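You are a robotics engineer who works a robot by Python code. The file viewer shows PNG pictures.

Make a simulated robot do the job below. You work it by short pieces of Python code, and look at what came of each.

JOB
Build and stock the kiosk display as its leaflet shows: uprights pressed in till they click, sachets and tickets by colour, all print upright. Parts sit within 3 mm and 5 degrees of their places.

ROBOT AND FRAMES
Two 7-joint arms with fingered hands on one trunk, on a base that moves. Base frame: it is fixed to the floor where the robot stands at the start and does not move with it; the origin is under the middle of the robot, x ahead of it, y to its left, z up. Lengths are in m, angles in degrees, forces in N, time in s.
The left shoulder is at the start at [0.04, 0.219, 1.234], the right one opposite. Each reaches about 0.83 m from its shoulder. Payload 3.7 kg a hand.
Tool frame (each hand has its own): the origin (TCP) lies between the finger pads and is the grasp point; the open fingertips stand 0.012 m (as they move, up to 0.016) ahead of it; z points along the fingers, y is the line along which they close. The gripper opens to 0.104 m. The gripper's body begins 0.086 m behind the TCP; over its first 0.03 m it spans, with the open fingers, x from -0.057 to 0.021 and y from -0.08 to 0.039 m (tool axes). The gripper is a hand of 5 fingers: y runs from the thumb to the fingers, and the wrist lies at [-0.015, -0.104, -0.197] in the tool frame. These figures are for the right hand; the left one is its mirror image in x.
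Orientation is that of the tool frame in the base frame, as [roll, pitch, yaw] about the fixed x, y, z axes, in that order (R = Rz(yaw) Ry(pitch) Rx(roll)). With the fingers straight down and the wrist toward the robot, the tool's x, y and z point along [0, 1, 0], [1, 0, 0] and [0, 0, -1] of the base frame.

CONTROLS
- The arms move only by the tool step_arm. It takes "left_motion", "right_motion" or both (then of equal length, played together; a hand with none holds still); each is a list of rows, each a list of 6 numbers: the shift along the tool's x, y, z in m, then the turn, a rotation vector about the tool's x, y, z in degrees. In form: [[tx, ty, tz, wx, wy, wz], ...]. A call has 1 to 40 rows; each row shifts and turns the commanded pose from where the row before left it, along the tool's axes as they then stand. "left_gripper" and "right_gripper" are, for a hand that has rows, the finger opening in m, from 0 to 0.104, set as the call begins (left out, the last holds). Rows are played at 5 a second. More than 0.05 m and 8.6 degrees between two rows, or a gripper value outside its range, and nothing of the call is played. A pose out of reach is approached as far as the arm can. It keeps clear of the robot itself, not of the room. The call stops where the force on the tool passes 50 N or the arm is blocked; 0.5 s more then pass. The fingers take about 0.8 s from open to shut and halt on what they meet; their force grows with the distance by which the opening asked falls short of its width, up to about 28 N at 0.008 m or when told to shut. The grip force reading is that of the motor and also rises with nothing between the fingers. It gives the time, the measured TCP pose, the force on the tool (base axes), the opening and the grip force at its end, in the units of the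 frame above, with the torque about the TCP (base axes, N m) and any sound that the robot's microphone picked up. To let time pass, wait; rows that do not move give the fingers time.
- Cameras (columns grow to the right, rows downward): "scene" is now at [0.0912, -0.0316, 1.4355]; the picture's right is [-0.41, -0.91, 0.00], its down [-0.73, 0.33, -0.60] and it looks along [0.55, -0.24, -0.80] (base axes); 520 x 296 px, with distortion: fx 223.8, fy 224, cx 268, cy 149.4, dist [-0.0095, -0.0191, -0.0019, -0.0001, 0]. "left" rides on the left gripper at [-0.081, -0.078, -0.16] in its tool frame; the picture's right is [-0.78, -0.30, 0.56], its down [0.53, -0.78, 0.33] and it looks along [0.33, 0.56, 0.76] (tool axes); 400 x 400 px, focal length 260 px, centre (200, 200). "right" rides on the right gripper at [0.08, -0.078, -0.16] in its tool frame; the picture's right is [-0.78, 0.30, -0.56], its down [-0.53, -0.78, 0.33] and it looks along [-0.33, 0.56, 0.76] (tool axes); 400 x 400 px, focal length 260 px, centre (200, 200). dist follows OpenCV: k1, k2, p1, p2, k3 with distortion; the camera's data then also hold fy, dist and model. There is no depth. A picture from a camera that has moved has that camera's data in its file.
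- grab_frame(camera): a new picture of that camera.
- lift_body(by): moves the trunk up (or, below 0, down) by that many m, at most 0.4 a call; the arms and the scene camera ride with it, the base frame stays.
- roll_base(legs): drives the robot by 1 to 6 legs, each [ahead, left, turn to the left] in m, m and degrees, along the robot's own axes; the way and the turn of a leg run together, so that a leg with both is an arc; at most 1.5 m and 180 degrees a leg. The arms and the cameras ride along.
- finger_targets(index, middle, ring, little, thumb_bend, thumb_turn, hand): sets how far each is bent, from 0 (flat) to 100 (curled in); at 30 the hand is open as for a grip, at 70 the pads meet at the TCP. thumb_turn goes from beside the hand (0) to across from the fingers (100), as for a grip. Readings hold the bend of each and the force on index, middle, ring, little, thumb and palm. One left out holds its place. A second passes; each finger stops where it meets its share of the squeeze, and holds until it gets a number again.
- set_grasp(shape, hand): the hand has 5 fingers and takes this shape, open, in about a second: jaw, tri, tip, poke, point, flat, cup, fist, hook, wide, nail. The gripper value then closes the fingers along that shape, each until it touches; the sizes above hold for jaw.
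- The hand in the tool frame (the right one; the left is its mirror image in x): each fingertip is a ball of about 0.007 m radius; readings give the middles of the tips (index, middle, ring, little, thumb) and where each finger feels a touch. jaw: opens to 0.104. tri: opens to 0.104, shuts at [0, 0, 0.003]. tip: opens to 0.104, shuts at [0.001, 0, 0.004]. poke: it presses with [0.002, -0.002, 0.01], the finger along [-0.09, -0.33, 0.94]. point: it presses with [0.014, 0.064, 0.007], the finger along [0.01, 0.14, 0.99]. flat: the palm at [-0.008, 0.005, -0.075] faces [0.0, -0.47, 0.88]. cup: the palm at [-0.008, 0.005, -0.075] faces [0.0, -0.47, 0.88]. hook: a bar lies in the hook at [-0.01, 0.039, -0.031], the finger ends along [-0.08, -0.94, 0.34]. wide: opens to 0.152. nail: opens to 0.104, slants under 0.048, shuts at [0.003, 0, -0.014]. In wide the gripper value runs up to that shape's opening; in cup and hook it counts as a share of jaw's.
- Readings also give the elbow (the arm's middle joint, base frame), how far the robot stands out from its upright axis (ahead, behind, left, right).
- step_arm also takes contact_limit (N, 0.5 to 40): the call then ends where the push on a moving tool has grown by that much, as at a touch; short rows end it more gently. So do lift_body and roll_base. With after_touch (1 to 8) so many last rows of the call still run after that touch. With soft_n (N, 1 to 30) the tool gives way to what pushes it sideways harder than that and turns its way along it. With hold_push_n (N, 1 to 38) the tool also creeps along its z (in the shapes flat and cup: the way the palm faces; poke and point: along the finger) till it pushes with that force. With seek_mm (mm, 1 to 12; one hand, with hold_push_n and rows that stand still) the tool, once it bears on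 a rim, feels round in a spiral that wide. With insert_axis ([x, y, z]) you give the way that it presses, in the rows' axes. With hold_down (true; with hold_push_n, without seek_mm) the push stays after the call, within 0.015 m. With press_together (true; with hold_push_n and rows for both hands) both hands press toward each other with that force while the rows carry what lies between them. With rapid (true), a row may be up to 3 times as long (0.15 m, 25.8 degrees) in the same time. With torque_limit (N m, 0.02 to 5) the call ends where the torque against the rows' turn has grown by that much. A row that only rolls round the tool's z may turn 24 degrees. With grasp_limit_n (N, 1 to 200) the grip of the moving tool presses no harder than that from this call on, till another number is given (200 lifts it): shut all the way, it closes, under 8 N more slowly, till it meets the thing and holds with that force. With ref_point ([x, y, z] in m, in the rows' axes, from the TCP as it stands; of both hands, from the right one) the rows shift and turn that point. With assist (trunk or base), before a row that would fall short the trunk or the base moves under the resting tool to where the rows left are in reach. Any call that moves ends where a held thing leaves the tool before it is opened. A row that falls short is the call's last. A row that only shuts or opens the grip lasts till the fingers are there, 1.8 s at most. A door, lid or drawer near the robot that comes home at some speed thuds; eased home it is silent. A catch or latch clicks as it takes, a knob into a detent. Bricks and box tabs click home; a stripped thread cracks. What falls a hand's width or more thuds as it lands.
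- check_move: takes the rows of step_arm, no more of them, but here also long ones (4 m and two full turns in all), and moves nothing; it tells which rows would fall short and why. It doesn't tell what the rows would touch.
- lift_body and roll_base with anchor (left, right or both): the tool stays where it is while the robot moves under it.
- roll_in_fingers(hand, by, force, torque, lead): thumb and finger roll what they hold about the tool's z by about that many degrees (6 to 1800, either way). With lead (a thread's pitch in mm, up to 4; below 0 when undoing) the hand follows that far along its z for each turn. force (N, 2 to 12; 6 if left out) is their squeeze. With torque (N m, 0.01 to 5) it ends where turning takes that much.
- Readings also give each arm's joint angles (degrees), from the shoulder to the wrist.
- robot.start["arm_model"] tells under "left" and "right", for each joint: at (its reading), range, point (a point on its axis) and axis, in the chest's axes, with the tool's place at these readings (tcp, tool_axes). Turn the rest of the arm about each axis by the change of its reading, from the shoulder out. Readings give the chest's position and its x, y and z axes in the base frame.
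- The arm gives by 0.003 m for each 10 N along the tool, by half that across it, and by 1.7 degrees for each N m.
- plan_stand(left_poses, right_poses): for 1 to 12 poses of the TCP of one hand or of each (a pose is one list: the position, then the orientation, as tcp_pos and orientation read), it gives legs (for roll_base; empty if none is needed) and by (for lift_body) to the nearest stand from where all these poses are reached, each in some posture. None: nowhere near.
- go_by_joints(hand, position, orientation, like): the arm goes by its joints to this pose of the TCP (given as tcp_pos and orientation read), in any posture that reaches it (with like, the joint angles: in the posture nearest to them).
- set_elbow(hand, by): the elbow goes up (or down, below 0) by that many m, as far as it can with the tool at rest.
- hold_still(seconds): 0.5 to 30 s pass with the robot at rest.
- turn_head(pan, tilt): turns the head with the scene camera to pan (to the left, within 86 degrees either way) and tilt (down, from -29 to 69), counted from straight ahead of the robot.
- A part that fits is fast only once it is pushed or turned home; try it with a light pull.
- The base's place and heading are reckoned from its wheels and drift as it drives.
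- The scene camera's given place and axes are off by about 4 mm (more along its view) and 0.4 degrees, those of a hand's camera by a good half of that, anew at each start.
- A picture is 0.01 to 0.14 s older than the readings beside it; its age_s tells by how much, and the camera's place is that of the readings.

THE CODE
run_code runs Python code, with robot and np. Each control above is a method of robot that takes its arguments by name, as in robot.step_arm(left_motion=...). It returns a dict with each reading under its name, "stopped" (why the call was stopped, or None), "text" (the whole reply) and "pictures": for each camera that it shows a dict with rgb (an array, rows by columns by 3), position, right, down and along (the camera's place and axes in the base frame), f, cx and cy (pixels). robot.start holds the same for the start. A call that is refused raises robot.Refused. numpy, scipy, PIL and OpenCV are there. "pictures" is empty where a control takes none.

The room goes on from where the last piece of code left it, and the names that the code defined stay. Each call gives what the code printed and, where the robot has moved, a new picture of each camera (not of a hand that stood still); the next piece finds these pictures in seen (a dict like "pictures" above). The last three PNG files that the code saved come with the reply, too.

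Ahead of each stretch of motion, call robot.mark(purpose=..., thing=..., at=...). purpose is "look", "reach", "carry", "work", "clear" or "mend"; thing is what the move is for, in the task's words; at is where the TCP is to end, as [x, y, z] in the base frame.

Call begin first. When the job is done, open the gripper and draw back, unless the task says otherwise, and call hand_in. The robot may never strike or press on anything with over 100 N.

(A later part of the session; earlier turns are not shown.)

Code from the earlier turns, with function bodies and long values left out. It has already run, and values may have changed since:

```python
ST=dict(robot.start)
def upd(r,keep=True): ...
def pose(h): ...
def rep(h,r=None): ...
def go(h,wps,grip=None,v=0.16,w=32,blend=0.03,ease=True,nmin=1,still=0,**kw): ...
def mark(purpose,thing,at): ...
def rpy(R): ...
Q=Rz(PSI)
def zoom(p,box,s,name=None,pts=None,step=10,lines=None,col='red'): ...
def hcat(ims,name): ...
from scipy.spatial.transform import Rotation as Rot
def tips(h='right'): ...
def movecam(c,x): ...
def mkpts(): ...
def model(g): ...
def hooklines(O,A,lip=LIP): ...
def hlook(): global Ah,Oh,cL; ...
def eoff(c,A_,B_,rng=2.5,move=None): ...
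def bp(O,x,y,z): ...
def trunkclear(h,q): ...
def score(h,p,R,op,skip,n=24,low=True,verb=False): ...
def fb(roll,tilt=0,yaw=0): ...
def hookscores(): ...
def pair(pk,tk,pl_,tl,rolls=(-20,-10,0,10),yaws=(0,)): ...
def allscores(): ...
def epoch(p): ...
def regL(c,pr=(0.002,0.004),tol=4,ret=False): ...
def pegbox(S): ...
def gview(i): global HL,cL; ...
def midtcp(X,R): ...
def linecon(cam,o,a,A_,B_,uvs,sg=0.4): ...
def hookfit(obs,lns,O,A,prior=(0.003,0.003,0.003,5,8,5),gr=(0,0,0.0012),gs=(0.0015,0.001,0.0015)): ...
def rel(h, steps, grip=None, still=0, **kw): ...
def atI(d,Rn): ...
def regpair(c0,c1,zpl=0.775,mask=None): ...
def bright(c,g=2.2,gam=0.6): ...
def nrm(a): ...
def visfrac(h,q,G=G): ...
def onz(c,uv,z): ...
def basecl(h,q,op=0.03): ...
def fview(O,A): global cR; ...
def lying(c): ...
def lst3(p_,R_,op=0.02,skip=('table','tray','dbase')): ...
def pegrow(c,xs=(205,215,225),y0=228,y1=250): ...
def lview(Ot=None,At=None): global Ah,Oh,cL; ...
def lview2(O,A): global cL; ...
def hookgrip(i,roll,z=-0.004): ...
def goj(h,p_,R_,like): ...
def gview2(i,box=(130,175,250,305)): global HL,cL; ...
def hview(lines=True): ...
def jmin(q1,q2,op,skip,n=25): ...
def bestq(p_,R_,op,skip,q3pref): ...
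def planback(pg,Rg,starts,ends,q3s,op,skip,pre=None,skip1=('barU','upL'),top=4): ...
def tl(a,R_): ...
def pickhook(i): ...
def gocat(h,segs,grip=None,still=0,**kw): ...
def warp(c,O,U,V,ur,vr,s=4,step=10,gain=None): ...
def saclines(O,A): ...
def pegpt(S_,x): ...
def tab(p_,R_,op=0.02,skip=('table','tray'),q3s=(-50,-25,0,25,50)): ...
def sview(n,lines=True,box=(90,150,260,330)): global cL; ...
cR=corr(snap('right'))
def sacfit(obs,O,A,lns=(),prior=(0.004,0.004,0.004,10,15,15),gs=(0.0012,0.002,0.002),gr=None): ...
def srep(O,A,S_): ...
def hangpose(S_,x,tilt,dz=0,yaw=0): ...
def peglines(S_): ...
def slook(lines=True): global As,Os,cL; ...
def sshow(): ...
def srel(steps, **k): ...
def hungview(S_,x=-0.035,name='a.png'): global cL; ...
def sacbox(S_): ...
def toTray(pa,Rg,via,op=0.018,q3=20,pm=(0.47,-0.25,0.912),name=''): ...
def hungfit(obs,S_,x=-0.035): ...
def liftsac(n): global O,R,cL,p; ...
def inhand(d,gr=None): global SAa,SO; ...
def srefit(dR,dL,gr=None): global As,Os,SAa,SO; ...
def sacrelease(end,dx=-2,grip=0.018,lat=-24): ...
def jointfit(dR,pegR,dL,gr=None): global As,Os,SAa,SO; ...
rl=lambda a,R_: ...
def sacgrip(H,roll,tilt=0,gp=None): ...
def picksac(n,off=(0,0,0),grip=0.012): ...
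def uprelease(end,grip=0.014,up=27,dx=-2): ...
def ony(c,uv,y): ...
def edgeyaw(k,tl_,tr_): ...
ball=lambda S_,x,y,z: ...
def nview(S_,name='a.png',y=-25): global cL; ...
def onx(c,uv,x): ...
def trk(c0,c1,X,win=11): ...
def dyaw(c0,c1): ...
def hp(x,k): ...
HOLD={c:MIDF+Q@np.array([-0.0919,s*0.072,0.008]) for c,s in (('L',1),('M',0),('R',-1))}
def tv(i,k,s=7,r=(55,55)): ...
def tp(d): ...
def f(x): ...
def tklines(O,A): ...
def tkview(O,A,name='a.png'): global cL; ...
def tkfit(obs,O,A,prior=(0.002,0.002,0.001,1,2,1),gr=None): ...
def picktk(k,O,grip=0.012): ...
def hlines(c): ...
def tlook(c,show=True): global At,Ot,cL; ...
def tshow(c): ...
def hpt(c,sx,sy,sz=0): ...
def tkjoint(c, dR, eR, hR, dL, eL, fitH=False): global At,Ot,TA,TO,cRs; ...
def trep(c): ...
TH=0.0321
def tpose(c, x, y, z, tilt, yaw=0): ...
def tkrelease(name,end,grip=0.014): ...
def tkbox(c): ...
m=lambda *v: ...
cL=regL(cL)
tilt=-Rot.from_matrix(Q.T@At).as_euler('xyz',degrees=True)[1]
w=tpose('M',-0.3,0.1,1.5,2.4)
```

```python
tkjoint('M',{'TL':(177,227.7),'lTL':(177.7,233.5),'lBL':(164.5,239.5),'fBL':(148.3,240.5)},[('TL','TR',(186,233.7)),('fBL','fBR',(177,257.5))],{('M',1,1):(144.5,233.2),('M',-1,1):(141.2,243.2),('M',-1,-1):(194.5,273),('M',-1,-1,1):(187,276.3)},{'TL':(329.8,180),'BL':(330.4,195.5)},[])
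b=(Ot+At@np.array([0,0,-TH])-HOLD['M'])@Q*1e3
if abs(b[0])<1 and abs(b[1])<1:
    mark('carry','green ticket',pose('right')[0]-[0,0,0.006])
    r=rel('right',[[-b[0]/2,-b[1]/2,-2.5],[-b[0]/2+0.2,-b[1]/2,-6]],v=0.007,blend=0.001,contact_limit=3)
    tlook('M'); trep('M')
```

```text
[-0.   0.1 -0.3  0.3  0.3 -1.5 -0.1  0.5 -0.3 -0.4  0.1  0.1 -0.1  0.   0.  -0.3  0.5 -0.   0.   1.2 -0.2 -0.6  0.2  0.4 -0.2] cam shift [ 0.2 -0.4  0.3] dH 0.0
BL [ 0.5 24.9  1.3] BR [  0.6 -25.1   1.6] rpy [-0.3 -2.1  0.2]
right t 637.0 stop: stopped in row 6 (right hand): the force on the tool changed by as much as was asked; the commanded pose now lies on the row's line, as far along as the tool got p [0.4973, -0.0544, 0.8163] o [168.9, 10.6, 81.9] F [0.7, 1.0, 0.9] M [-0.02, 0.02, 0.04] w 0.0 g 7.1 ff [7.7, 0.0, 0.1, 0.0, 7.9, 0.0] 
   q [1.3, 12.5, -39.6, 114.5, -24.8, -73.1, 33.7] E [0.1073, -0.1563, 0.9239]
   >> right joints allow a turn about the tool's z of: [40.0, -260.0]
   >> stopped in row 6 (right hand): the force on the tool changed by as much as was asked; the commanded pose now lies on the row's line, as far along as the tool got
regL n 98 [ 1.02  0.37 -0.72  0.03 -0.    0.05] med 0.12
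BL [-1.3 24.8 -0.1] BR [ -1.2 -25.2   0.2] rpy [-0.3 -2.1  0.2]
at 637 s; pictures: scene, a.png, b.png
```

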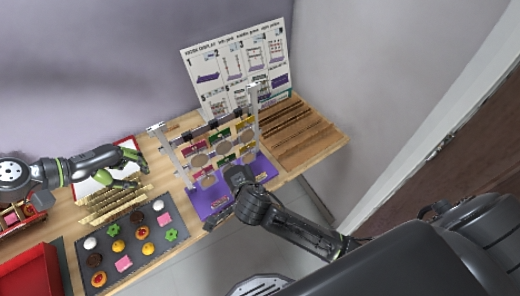

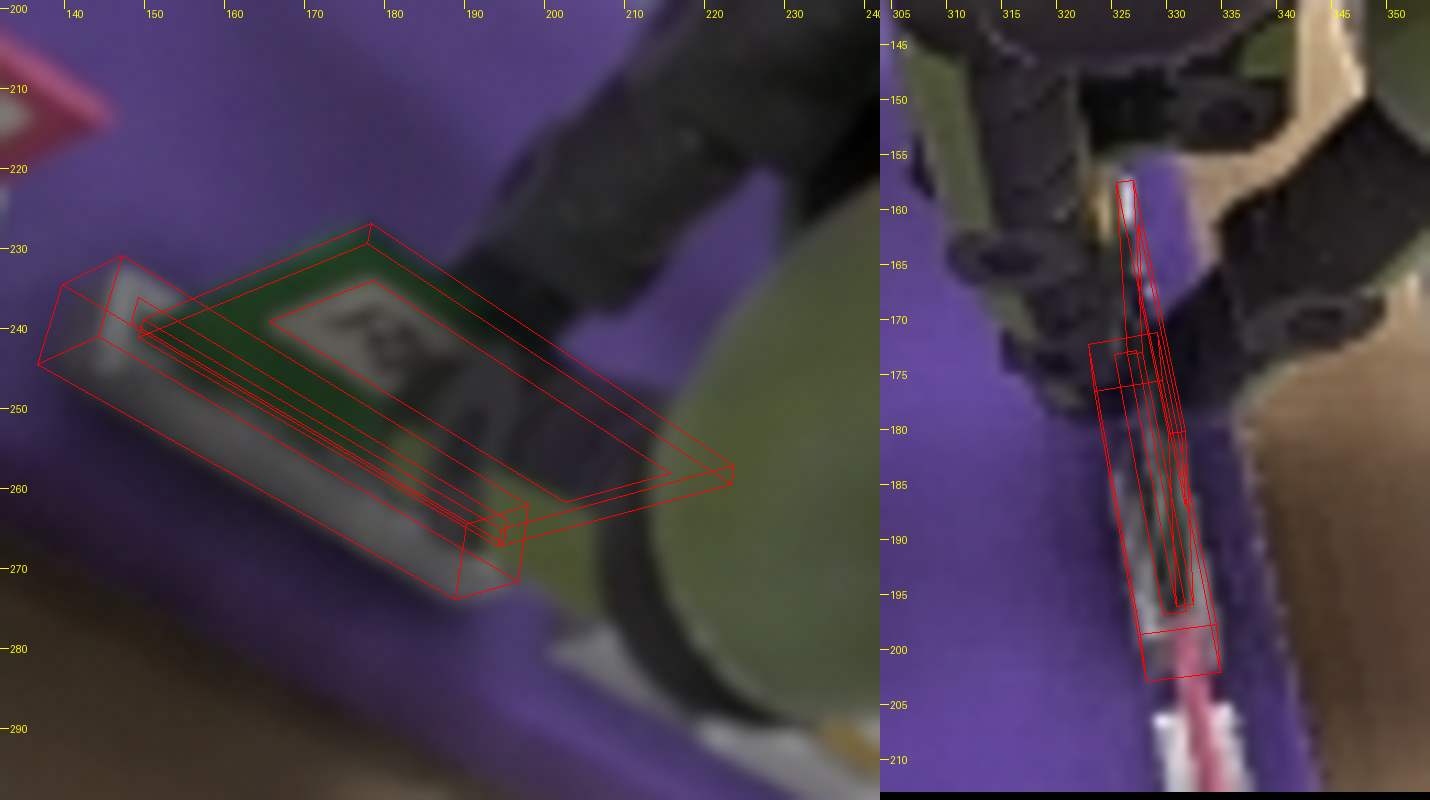

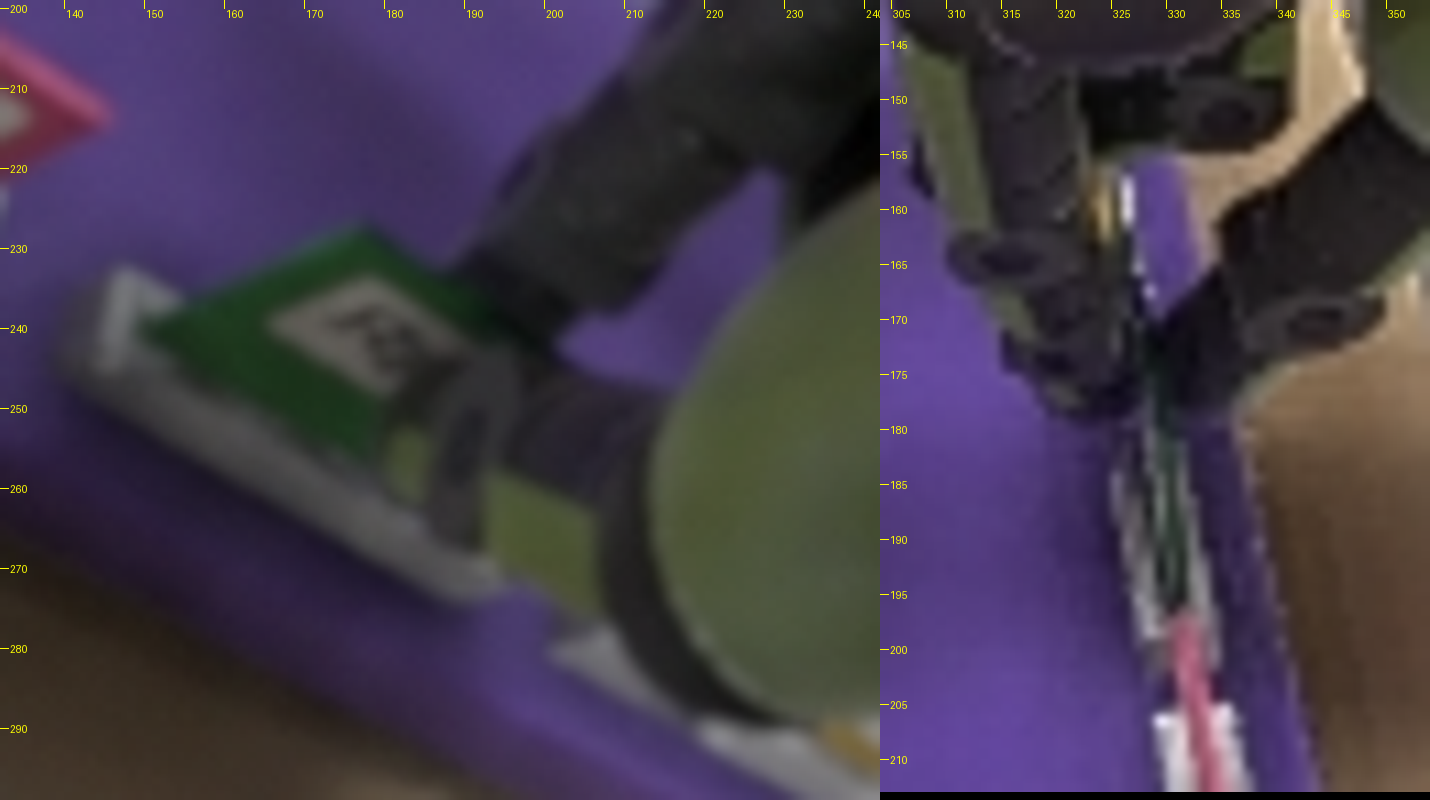

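```python
tkjoint('M',{'TL':(177,227.5),'lTL':(178,233.3),'lBL':(164.7,239.3),'fBL':(148.7,240.3)},[('TL','TR',(186,233.7)),('fBL','fBR',(177,257.7))],{('M',1,1):(147.3,231.7),('M',-1,1):(143.7,241.7),('M',-1,-1):(196.5,272),('M',-1,-1,1):(189,275)},{'TL':(330.2,181),'BL':(331,196.5)},[])
r=upd(robot.hold_still(seconds=0.5)); rep('right',r)
hcat([zoom(bright(cR,2.2,0.7),(135,222,200,280),14,step=5),zoom(bright(cL,1.8,0.7),(318,155,342,205),16,step=5)],'a.png')
```

```text
[ 0.2  0.  -0.6  0.4  0.4 -1.3 -0.1  0.4  0.1 -0.1 -0.1  0.   0.1 -0.1 -0.6 -0.2  0.4  0.   0.3  0.6 -0.  -0.6  0.   0.4 -0.1] cam shift [0.5 0.1 0.3] dH 0.0
BL [-0.2 25.2 -0.5] BR [ -1.2 -24.8   0.1] rpy [-0.7 -2.3 -1.1]
right t 637.5 stop: None p [0.4967, -0.0548, 0.8163] o [168.9, 10.6, 81.9] F [0.8, 0.6, 0.6] M [0.0, -0.03, 0.01] w 0.0 g 7.1 ff [7.7, 0.1, 0.0, 0.0, 7.7, 0.1] 
   q [1.3, 12.7, -39.5, 114.6, -24.7, -73.0, 33.6] E [0.1101, -0.1594, 0.9214]
at 638 s; pictures: scene, a.png
```

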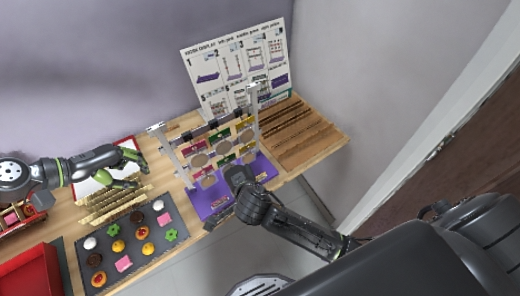

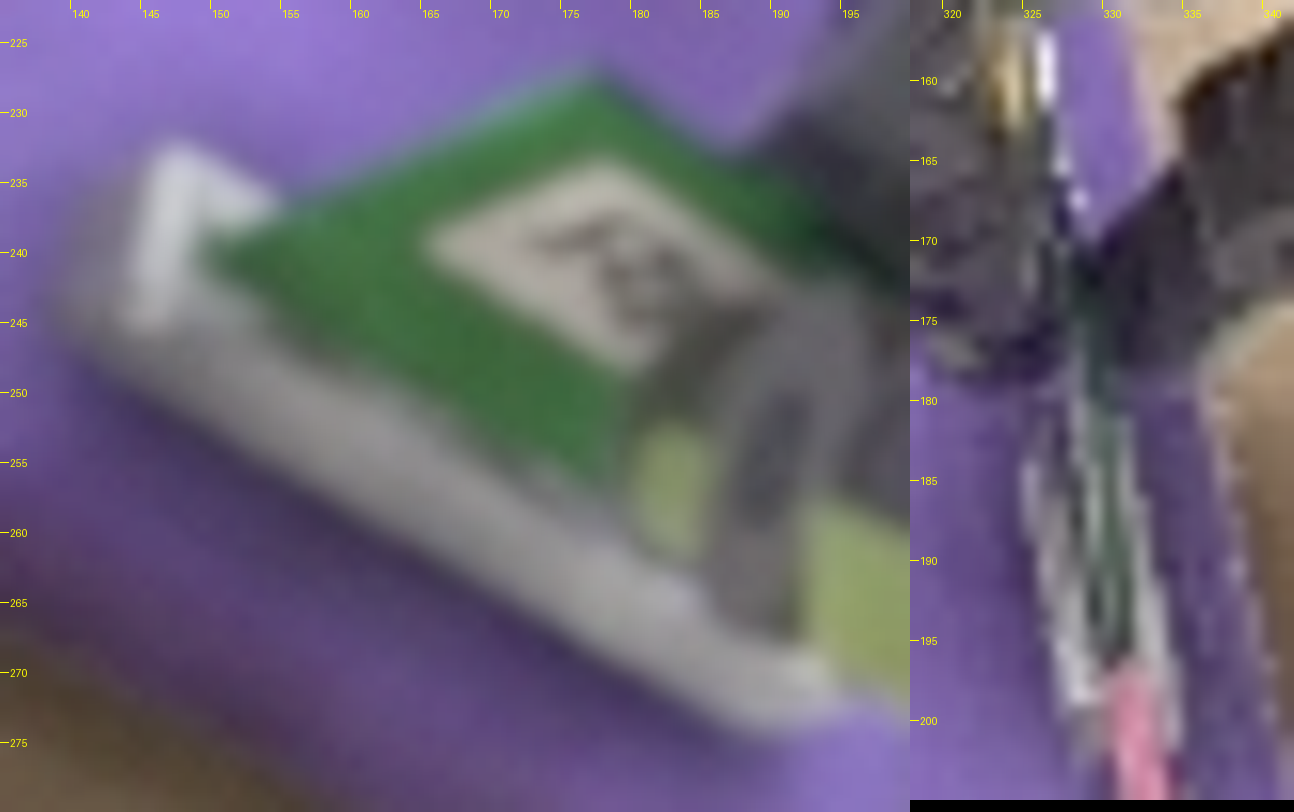

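```python
mark('carry','green ticket',pose('right')[0]-[0,0,0.005])
r=rel('right',[[0.8,0,-0.4],[0.9,0,-4.5]],v=0.005,blend=0.0004,contact_limit=4)
tlook('M'); trep('M')
```

```text
right t 639.3 stop: stopped in row 6 (right hand): the force on the tool changed by as much as was asked; the commanded pose now lies on the row's line, as far along as the tool got p [0.4986, -0.0548, 0.8159] o [168.9, 10.6, 81.9] F [-0.4, 0.5, 0.9] M [0.04, -0.02, 0.02] w 0.0 g 7.6 ff [7.3, 0.0, 0.0, 0.1, 7.3, 0.1] 
   q [1.3, 12.5, -39.5, 114.4, -24.8, -73.0, 33.6] E [0.1109, -0.1597, 0.9235]
   >> right joints allow a turn about the tool's z of: [40.0, -260.0]
   >> stopped in row 6 (right hand): the force on the tool changed by as much as was asked; the commanded pose now lies on the row's line, as far along as the tool got
regL n 102 [ 0.93  0.56 -0.95 -0.01 -0.05  0.07] med 0.14
BL [ 1.1 24.8 -0.9] BR [  0.1 -25.2  -0.3] rpy [-0.7 -2.3 -1.1]
at 639 s; pictures: scene, a.png, b.png
```

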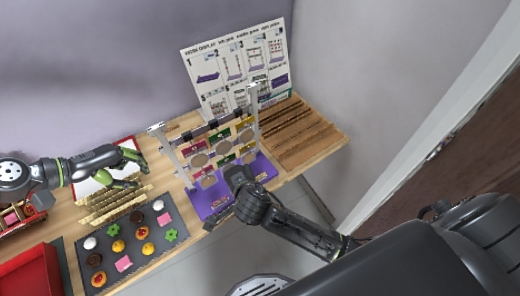

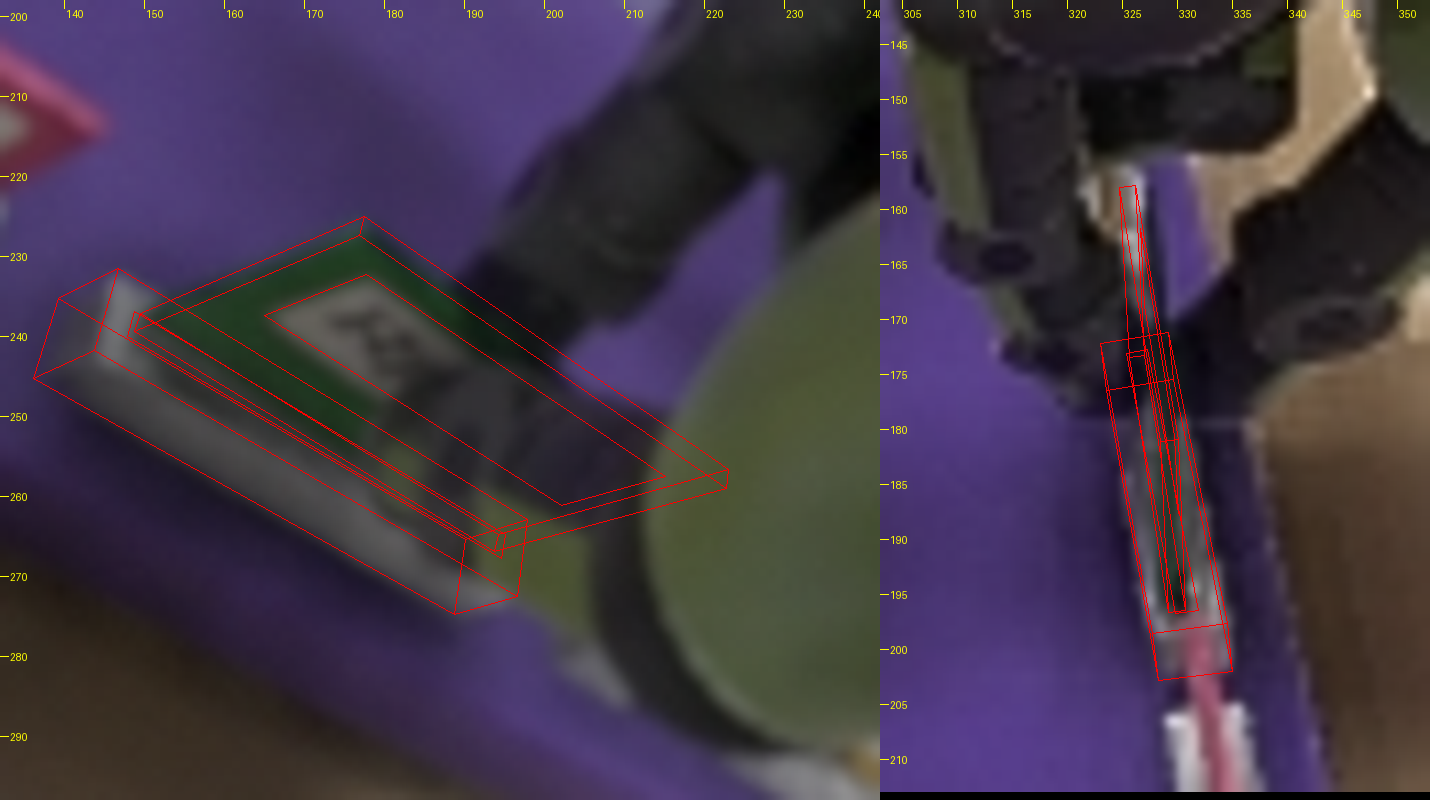

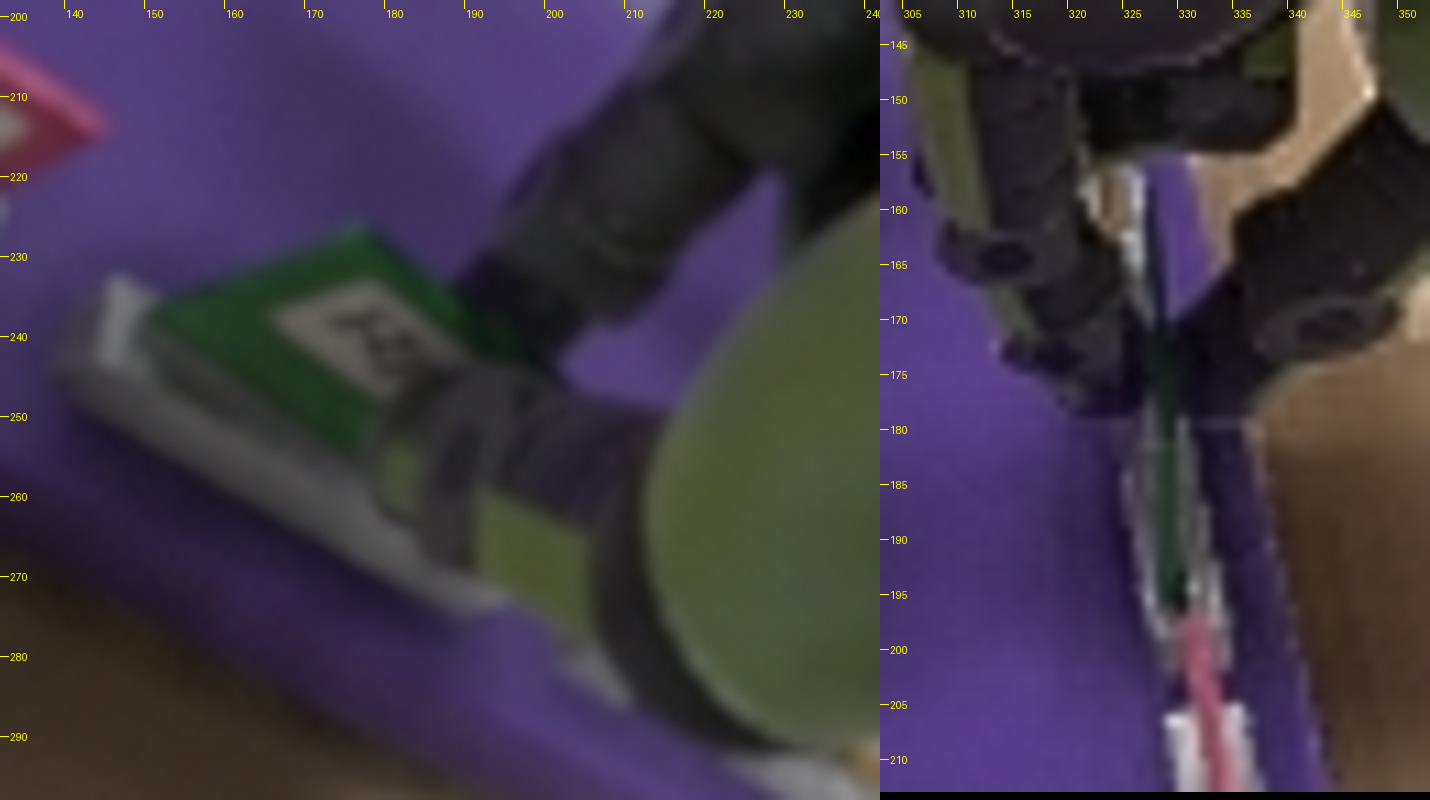

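```python
tkjoint('M',{'TL':(176.7,226),'lTL':(177.7,232.7),'lBL':(164.7,237.7),'fBL':(149.3,238)},[('TL','TR',(186,233.3)),('fBL','fBR',(176,255.3))],{('M',1,1):(146.7,231.8),('M',-1,1):(143.3,242),('M',-1,-1):(196.5,272.3),('M',-1,-1,1):(188.5,275)},{'TL':(329,181),'TR':(327.3,158),'BL':(329.2,196)},[])
T=tips(); mark('mend','green ticket',pose('right')[0]+[0,0,0.002])
r=rel('right',[[0,0,1.2,0,0,0],[0,0.6,2.0,0,0,2]],piv=(T[0]+T[4])/2,v=0.006,w=5,blend=0.0004)
tlook('M'); trep('M')
```

```text
[ 0.2  1.  -0.6 -0.4  0.6 -1.4 -0.1  0.2  1.   0.1 -0.4 -1.  -0.4  1.   0.2 -0.8 -0.5 -0.2  0.1 -0.3 -0.1  0.7  0.4 -0.1 -0.8  0.3 -0.5] cam shift [ 0.1 -0.1  0.2] dH 0.0
BL [ 2.4 24.6 -0.7] BR [ -0.5 -25.3   0.4] rpy [-1.2 -5.1 -3.2]
right t 640.6 stop: None p [0.4979, -0.0548, 0.8173] o [169.2, 10.8, 84.0] F [-0.7, -0.8, -0.4] M [-0.01, -0.03, 0.01] w 0.0 g 7.6 ff [7.3, 0.0, 0.0, 0.0, 7.3, 0.0] 
   q [1.6, 13.5, -39.7, 115.1, -23.1, -72.4, 32.1] E [0.1106, -0.1616, 0.9229]
   >> right joints allow a turn about the tool's z of: [40.0, -260.0]
regL n 101 [ 1.01  0.4  -0.67  0.04 -0.01  0.07] med 0.19
BL [ 0.7 24.7  0.7] BR [ -0.4 -25.3   1.8] rpy [-1.4 -4.8 -1.2]
at 641 s; pictures: scene, a.png, b.png
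```

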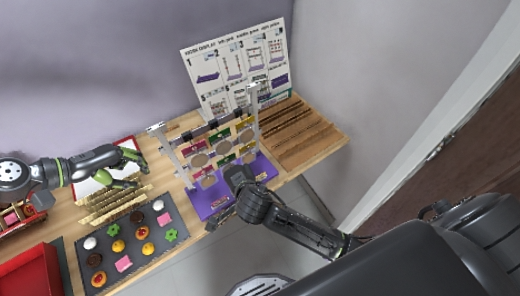

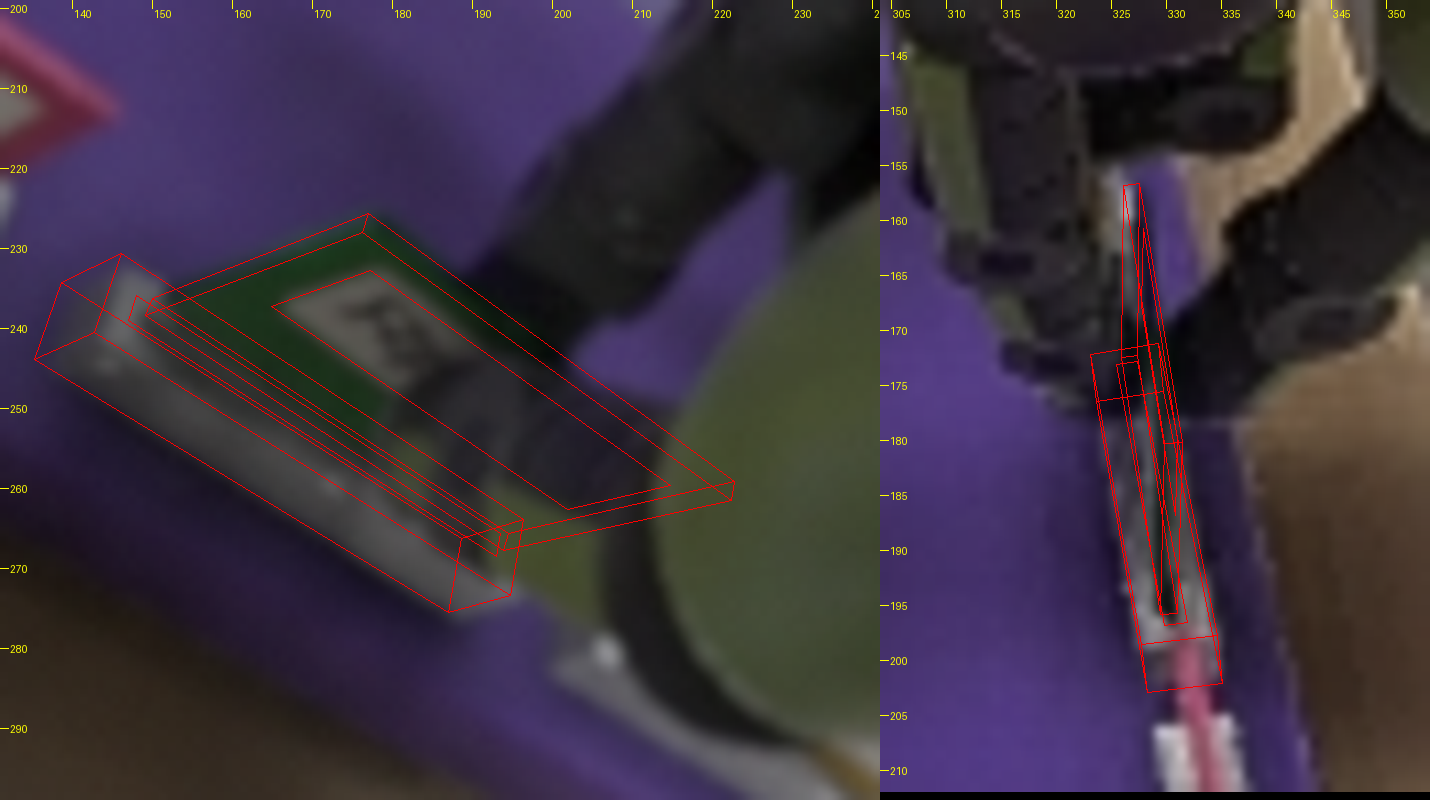

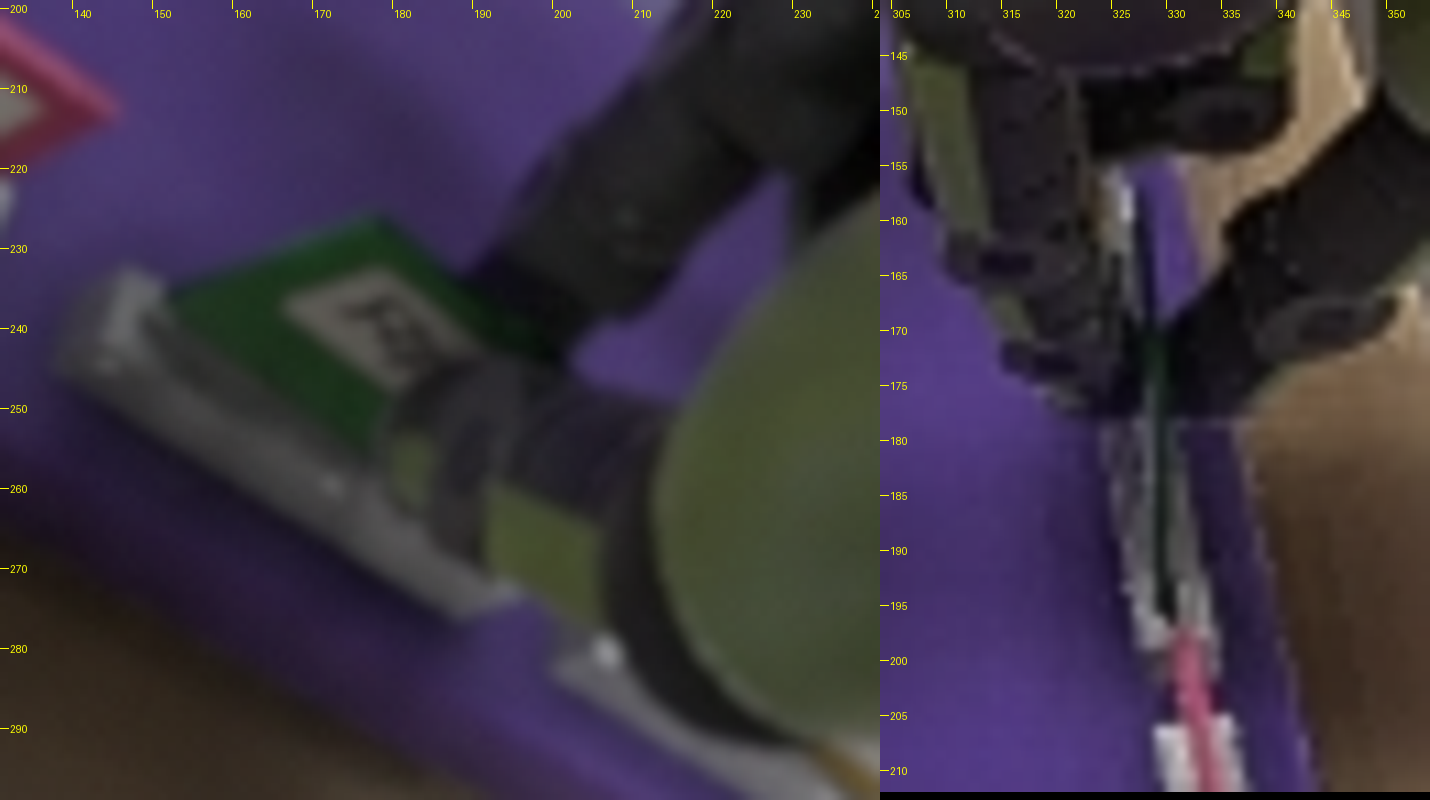

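```python
tkjoint('M',{'TL':(178,225.7),'lTL':(178.3,232),'lBL':(165.7,236.7),'fBL':(151,237)},[('TL','TR',(187,233)),('fBL','fBR',(176,256))],{('M',1,1):(147,231.5),('M',-1,1):(143.3,241.5),('M',-1,-1):(196,274),('M',-1,-1,1):(188,276.7)},{'TL':(329.3,180.5),'TR':(327.6,157),'BL':(329.2,195)},[])
print((tips()[[0,4]]-pose('right')[0])@pose('right')[1]*1e3, ST['right_touch'],((tips()[[0,4]]-Ot)@At*1e3))
L=tklines(Ot,At)
hcat([zoom(bright(cR,2.2,0.7),(135,218,205,280),13,step=5,lines=L),zoom(bright(cL,1.8,0.7),(318,150,342,200),16,step=5,lines=L[:12]),zoom(bright(cL,1.8,0.7),(318,150,342,200),16,step=5)],'a.png')
```

```text
[-0.1  0.1  0.3 -0.   0.8 -0.5 -1.   0.6  0.3 -0.   0.2 -0.4 -0.5  1.9 -0.1  0.  -0.3  0.   0.4 -0.2 -0.5  0.4 -0.  -0.5 -0.7  0.3 -1. ] cam shift [ 0.6  0.7 -0.4] dH 0.0
BL [ 2.4 24.8  0.8] BR [ -1.4 -25.1   1.8] rpy [-1.2 -5.1 -4.2]
[[ 1.3  5.   4.5]
 [ 2.4 -7.9  3. ]] [[0.0004, 0.001, 0.0047], None, None, None, [0.0014, -0.0006, 0.0027]] [[ 4.335   0.9376 -9.0506]
 [-8.6731  1.7477 -8.9992]]
at 641 s; pictures: a.png
```

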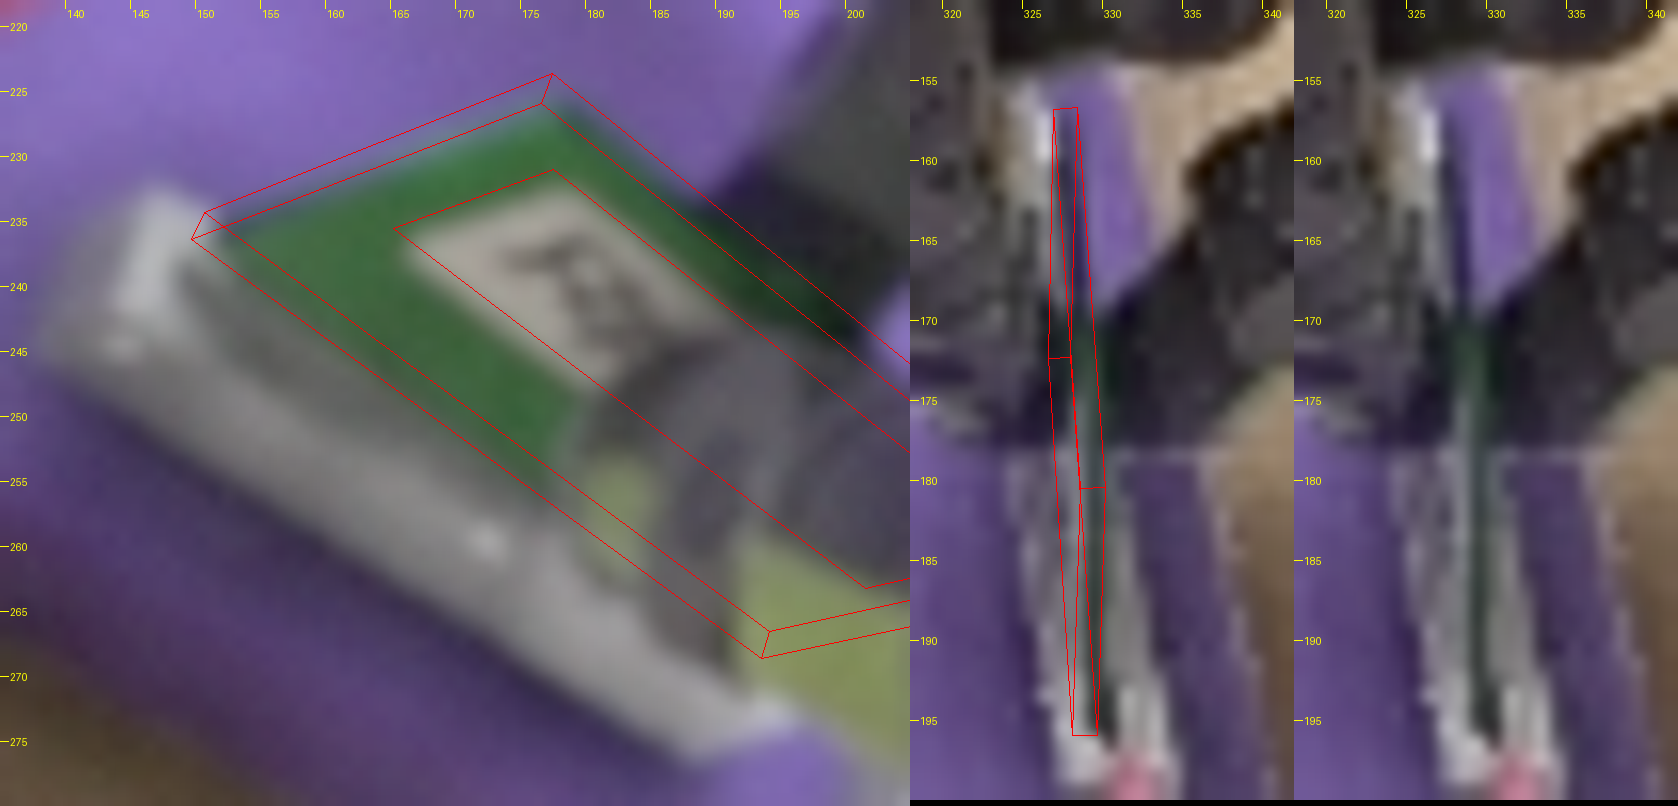

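```python
w=tpose('M',0,0.4,2.2,5,0.3); mark('mend','green ticket',w[0]); print(rpy(w[1]))
r=go('right',[w],v=0.007,w=7,contact_limit=2.5)
tlook('M'); trep('M'); print((tips()[[0,4]]-pose('right')[0])@pose('right')[1]*1e3)
L=tklines(Ot,At)
hcat([zoom(bright(cR,2.2,0.7),(135,218,205,280),13,step=5),zoom(bright(cL,1.8,0.7),(318,150,342,200),16,step=5),zoom(cL,(285,105,325,165),10,step=10)],'b.png')
```

```text
[169.3415305456199, 9.608071697983863, 88.64080869925269]
right t 642.1 stop: None p [0.4977, -0.0531, 0.8181] o [169.0, 9.6, 88.6] F [0.3, -0.7, 0.3] M [0.0, 0.03, 0.02] w 0.0 g 7.0 ff [7.3, 0.0, 0.1, 0.1, 7.3, 0.0] 
   q [1.9, 16.4, -39.3, 116.4, -17.6, -69.4, 29.7] E [0.1093, -0.1792, 0.9276]
   >> right joints allow a turn about the tool's z of: [50.0, -270.0]
regL n 101 [ 0.95  0.38 -0.73  0.04 -0.01  0.07] med 0.09
BL [ 0.3 27.4  2.1] BR [  0.6 -22.6   2.1] rpy [ 0.  -5.3  0.3]
[[ 1.1  5.8  3.7]
 [ 1.  -6.3  2.9]]
at 642 s; pictures: scene, right, a.png, b.png
```

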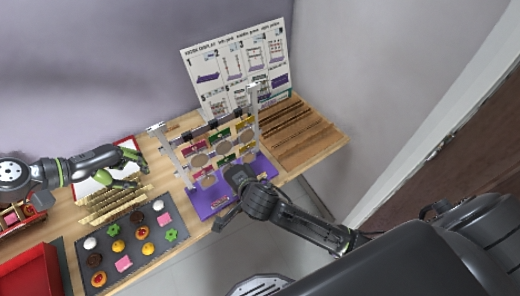

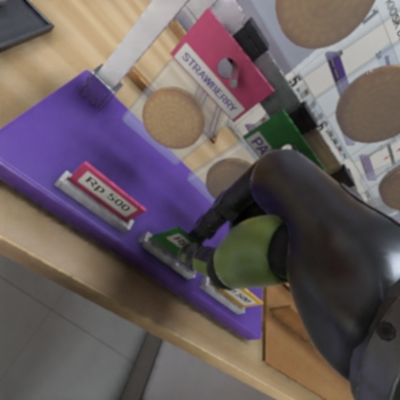

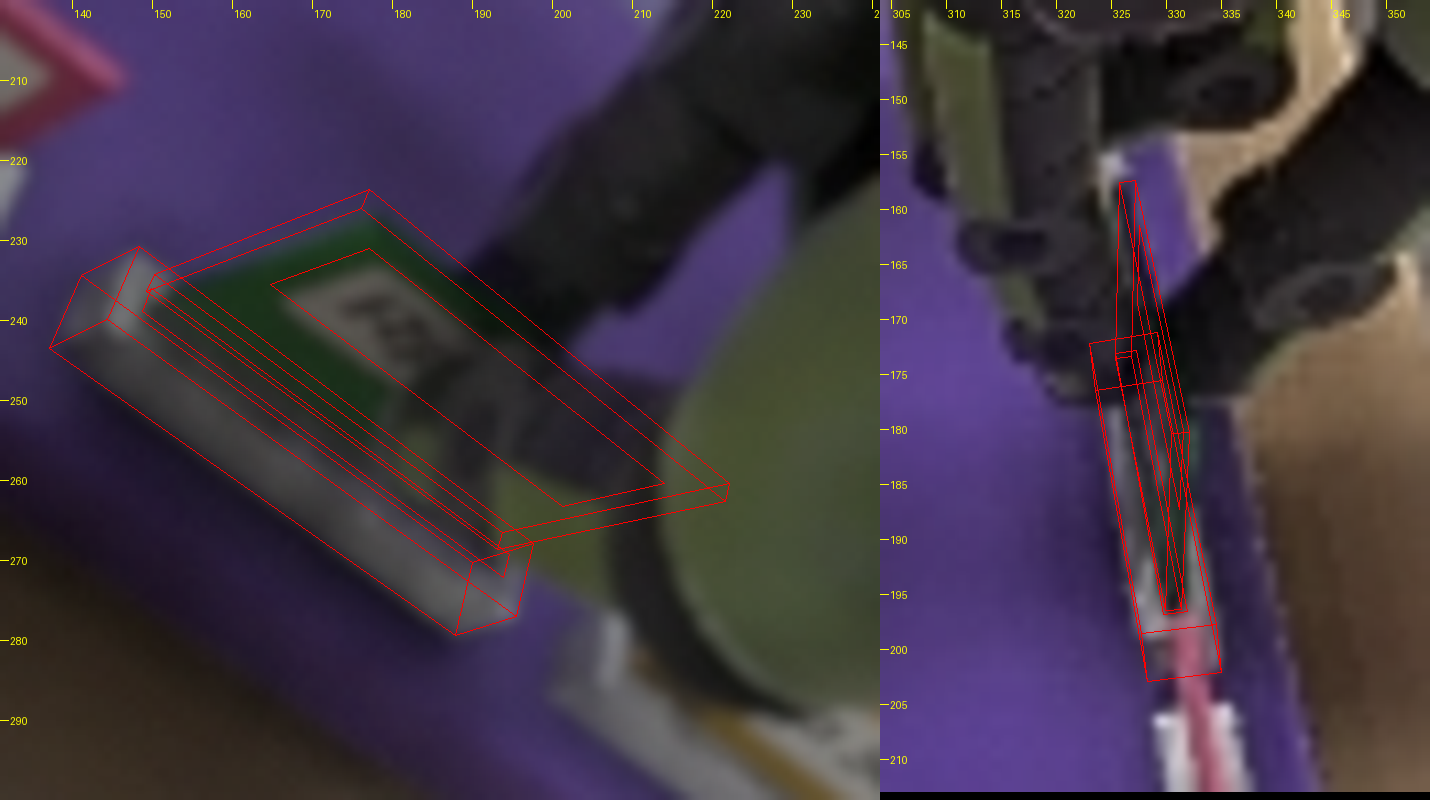

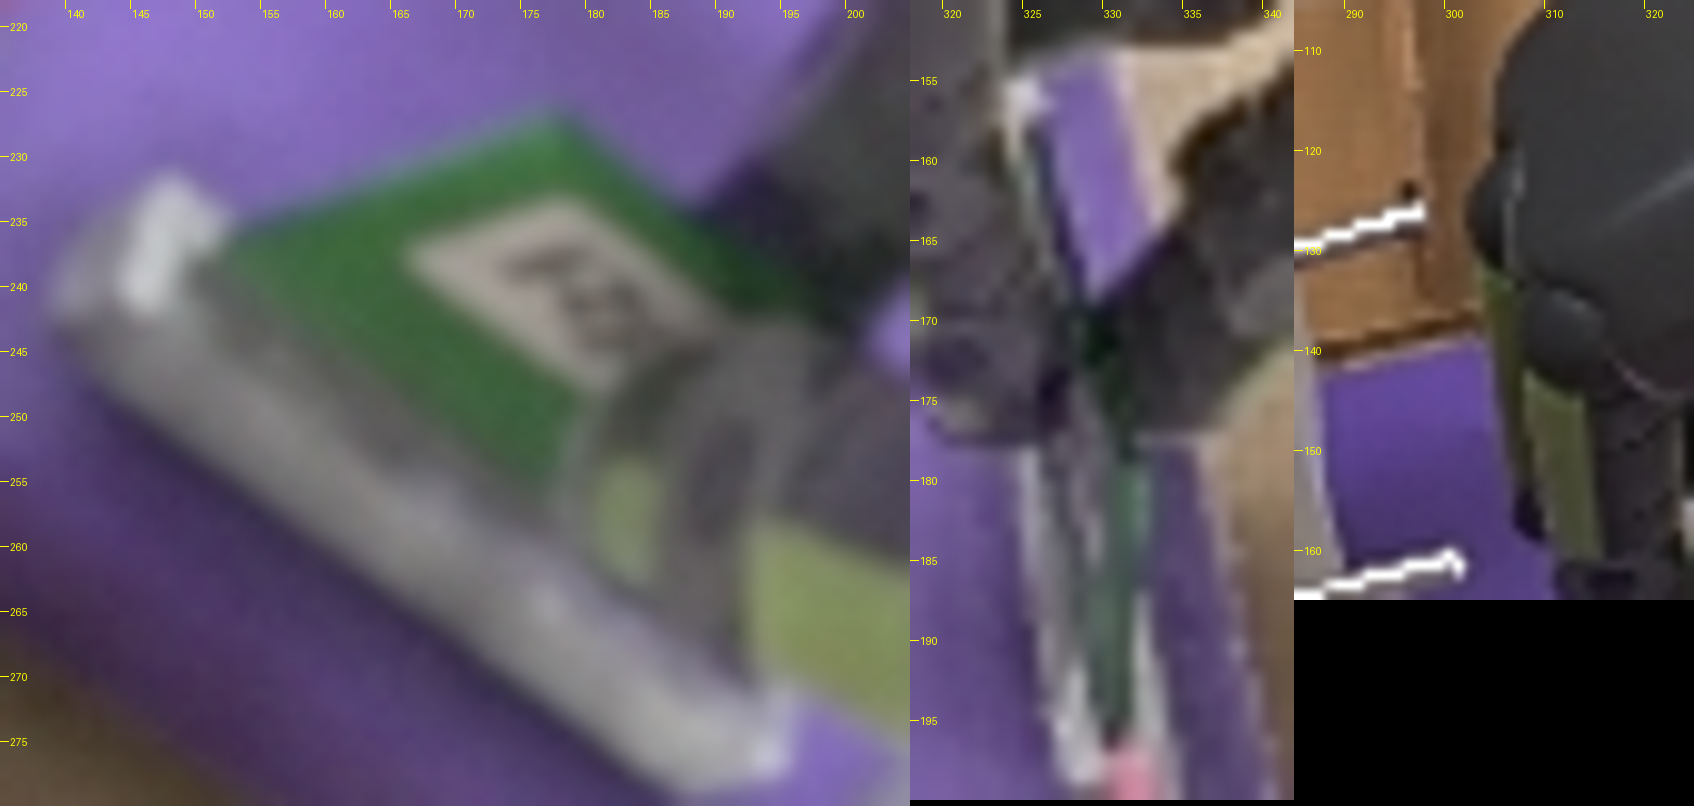

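```python
tkjoint('M',{'TL':(178.2,226.8),'lTL':(178.3,232.7),'lBL':(165.5,237.3),'fBL':(151,237.5)},[('TL','TR',(187,234)),('fBL','fBR',(176,256.3))],{('M',1,1):(148.3,230.7),('M',-1,1):(143.7,240.7),('M',-1,-1):(195.3,278),('M',-1,-1,1):(188,280)},{'TL':(331.7,180.5),'TR':(325.9,157.3),'BL':(330.7,195.5)},[])
```

```text
[-0.6 -0.1  0.1  0.3  0.9 -0.4 -1.4  0.4 -0.6 -1.8  0.2 -0.3 -0.2  0.6 -0.   0.2 -0.3  1.   0.8 -0.4  0.4 -0.5 -0.1 -0.2  0.2  0.3 -0.3] cam shift [0.4 0.1 0.2] dH 0.0
BL [ 0.3 26.3  2.3] BR [  1.3 -23.7   1.9] rpy [ 0.4 -5.7  1.2]
at 642 s; pictures: none, as the robot has not moved
```

```python
w=tpose('M',0.1,0.2,1.5,5.7,0.3); mark('carry','green ticket',w[0])
r=go('right',[w],v=0.005,w=5,nmin=2)
tlook('M'); trep('M'); print((tips()[[0,4]]-pose('right')[0])@pose('right')[1]*1e3)
hcat([zoom(bright(cR,2.2,0.7),(135,218,205,285),13,step=5),zoom(bright(cL,1.8,0.7),(318,150,342,200),16,step=5)],'b.png')
```

```text
right t 643.2 stop: None p [0.4966, -0.0541, 0.818] o [169.2, 9.8, 87.7] F [0.2, 0.7, 0.1] M [0.01, -0.02, 0.0] w 0.0 g 7.1 ff [7.3, 0.1, 0.0, 0.0, 7.4, 0.0] 
   q [1.6, 16.1, -39.2, 116.2, -18.3, -69.7, 30.2] E [0.1082, -0.1791, 0.9265]
   >> right joints allow a turn about the tool's z of: [50.0, -270.0]
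regL n 101 [ 0.95  0.3  -0.66  0.04 -0.01  0.08] med 0.13
BL [-0.5 25.1  2.1] BR [ -0.3 -24.9   1.9] rpy [ 0.2 -5.5  0.3]
[[ 1.1  5.8  3.7]
 [ 1.  -6.3  2.9]]
at 643 s; pictures: scene, a.png, b.png
```

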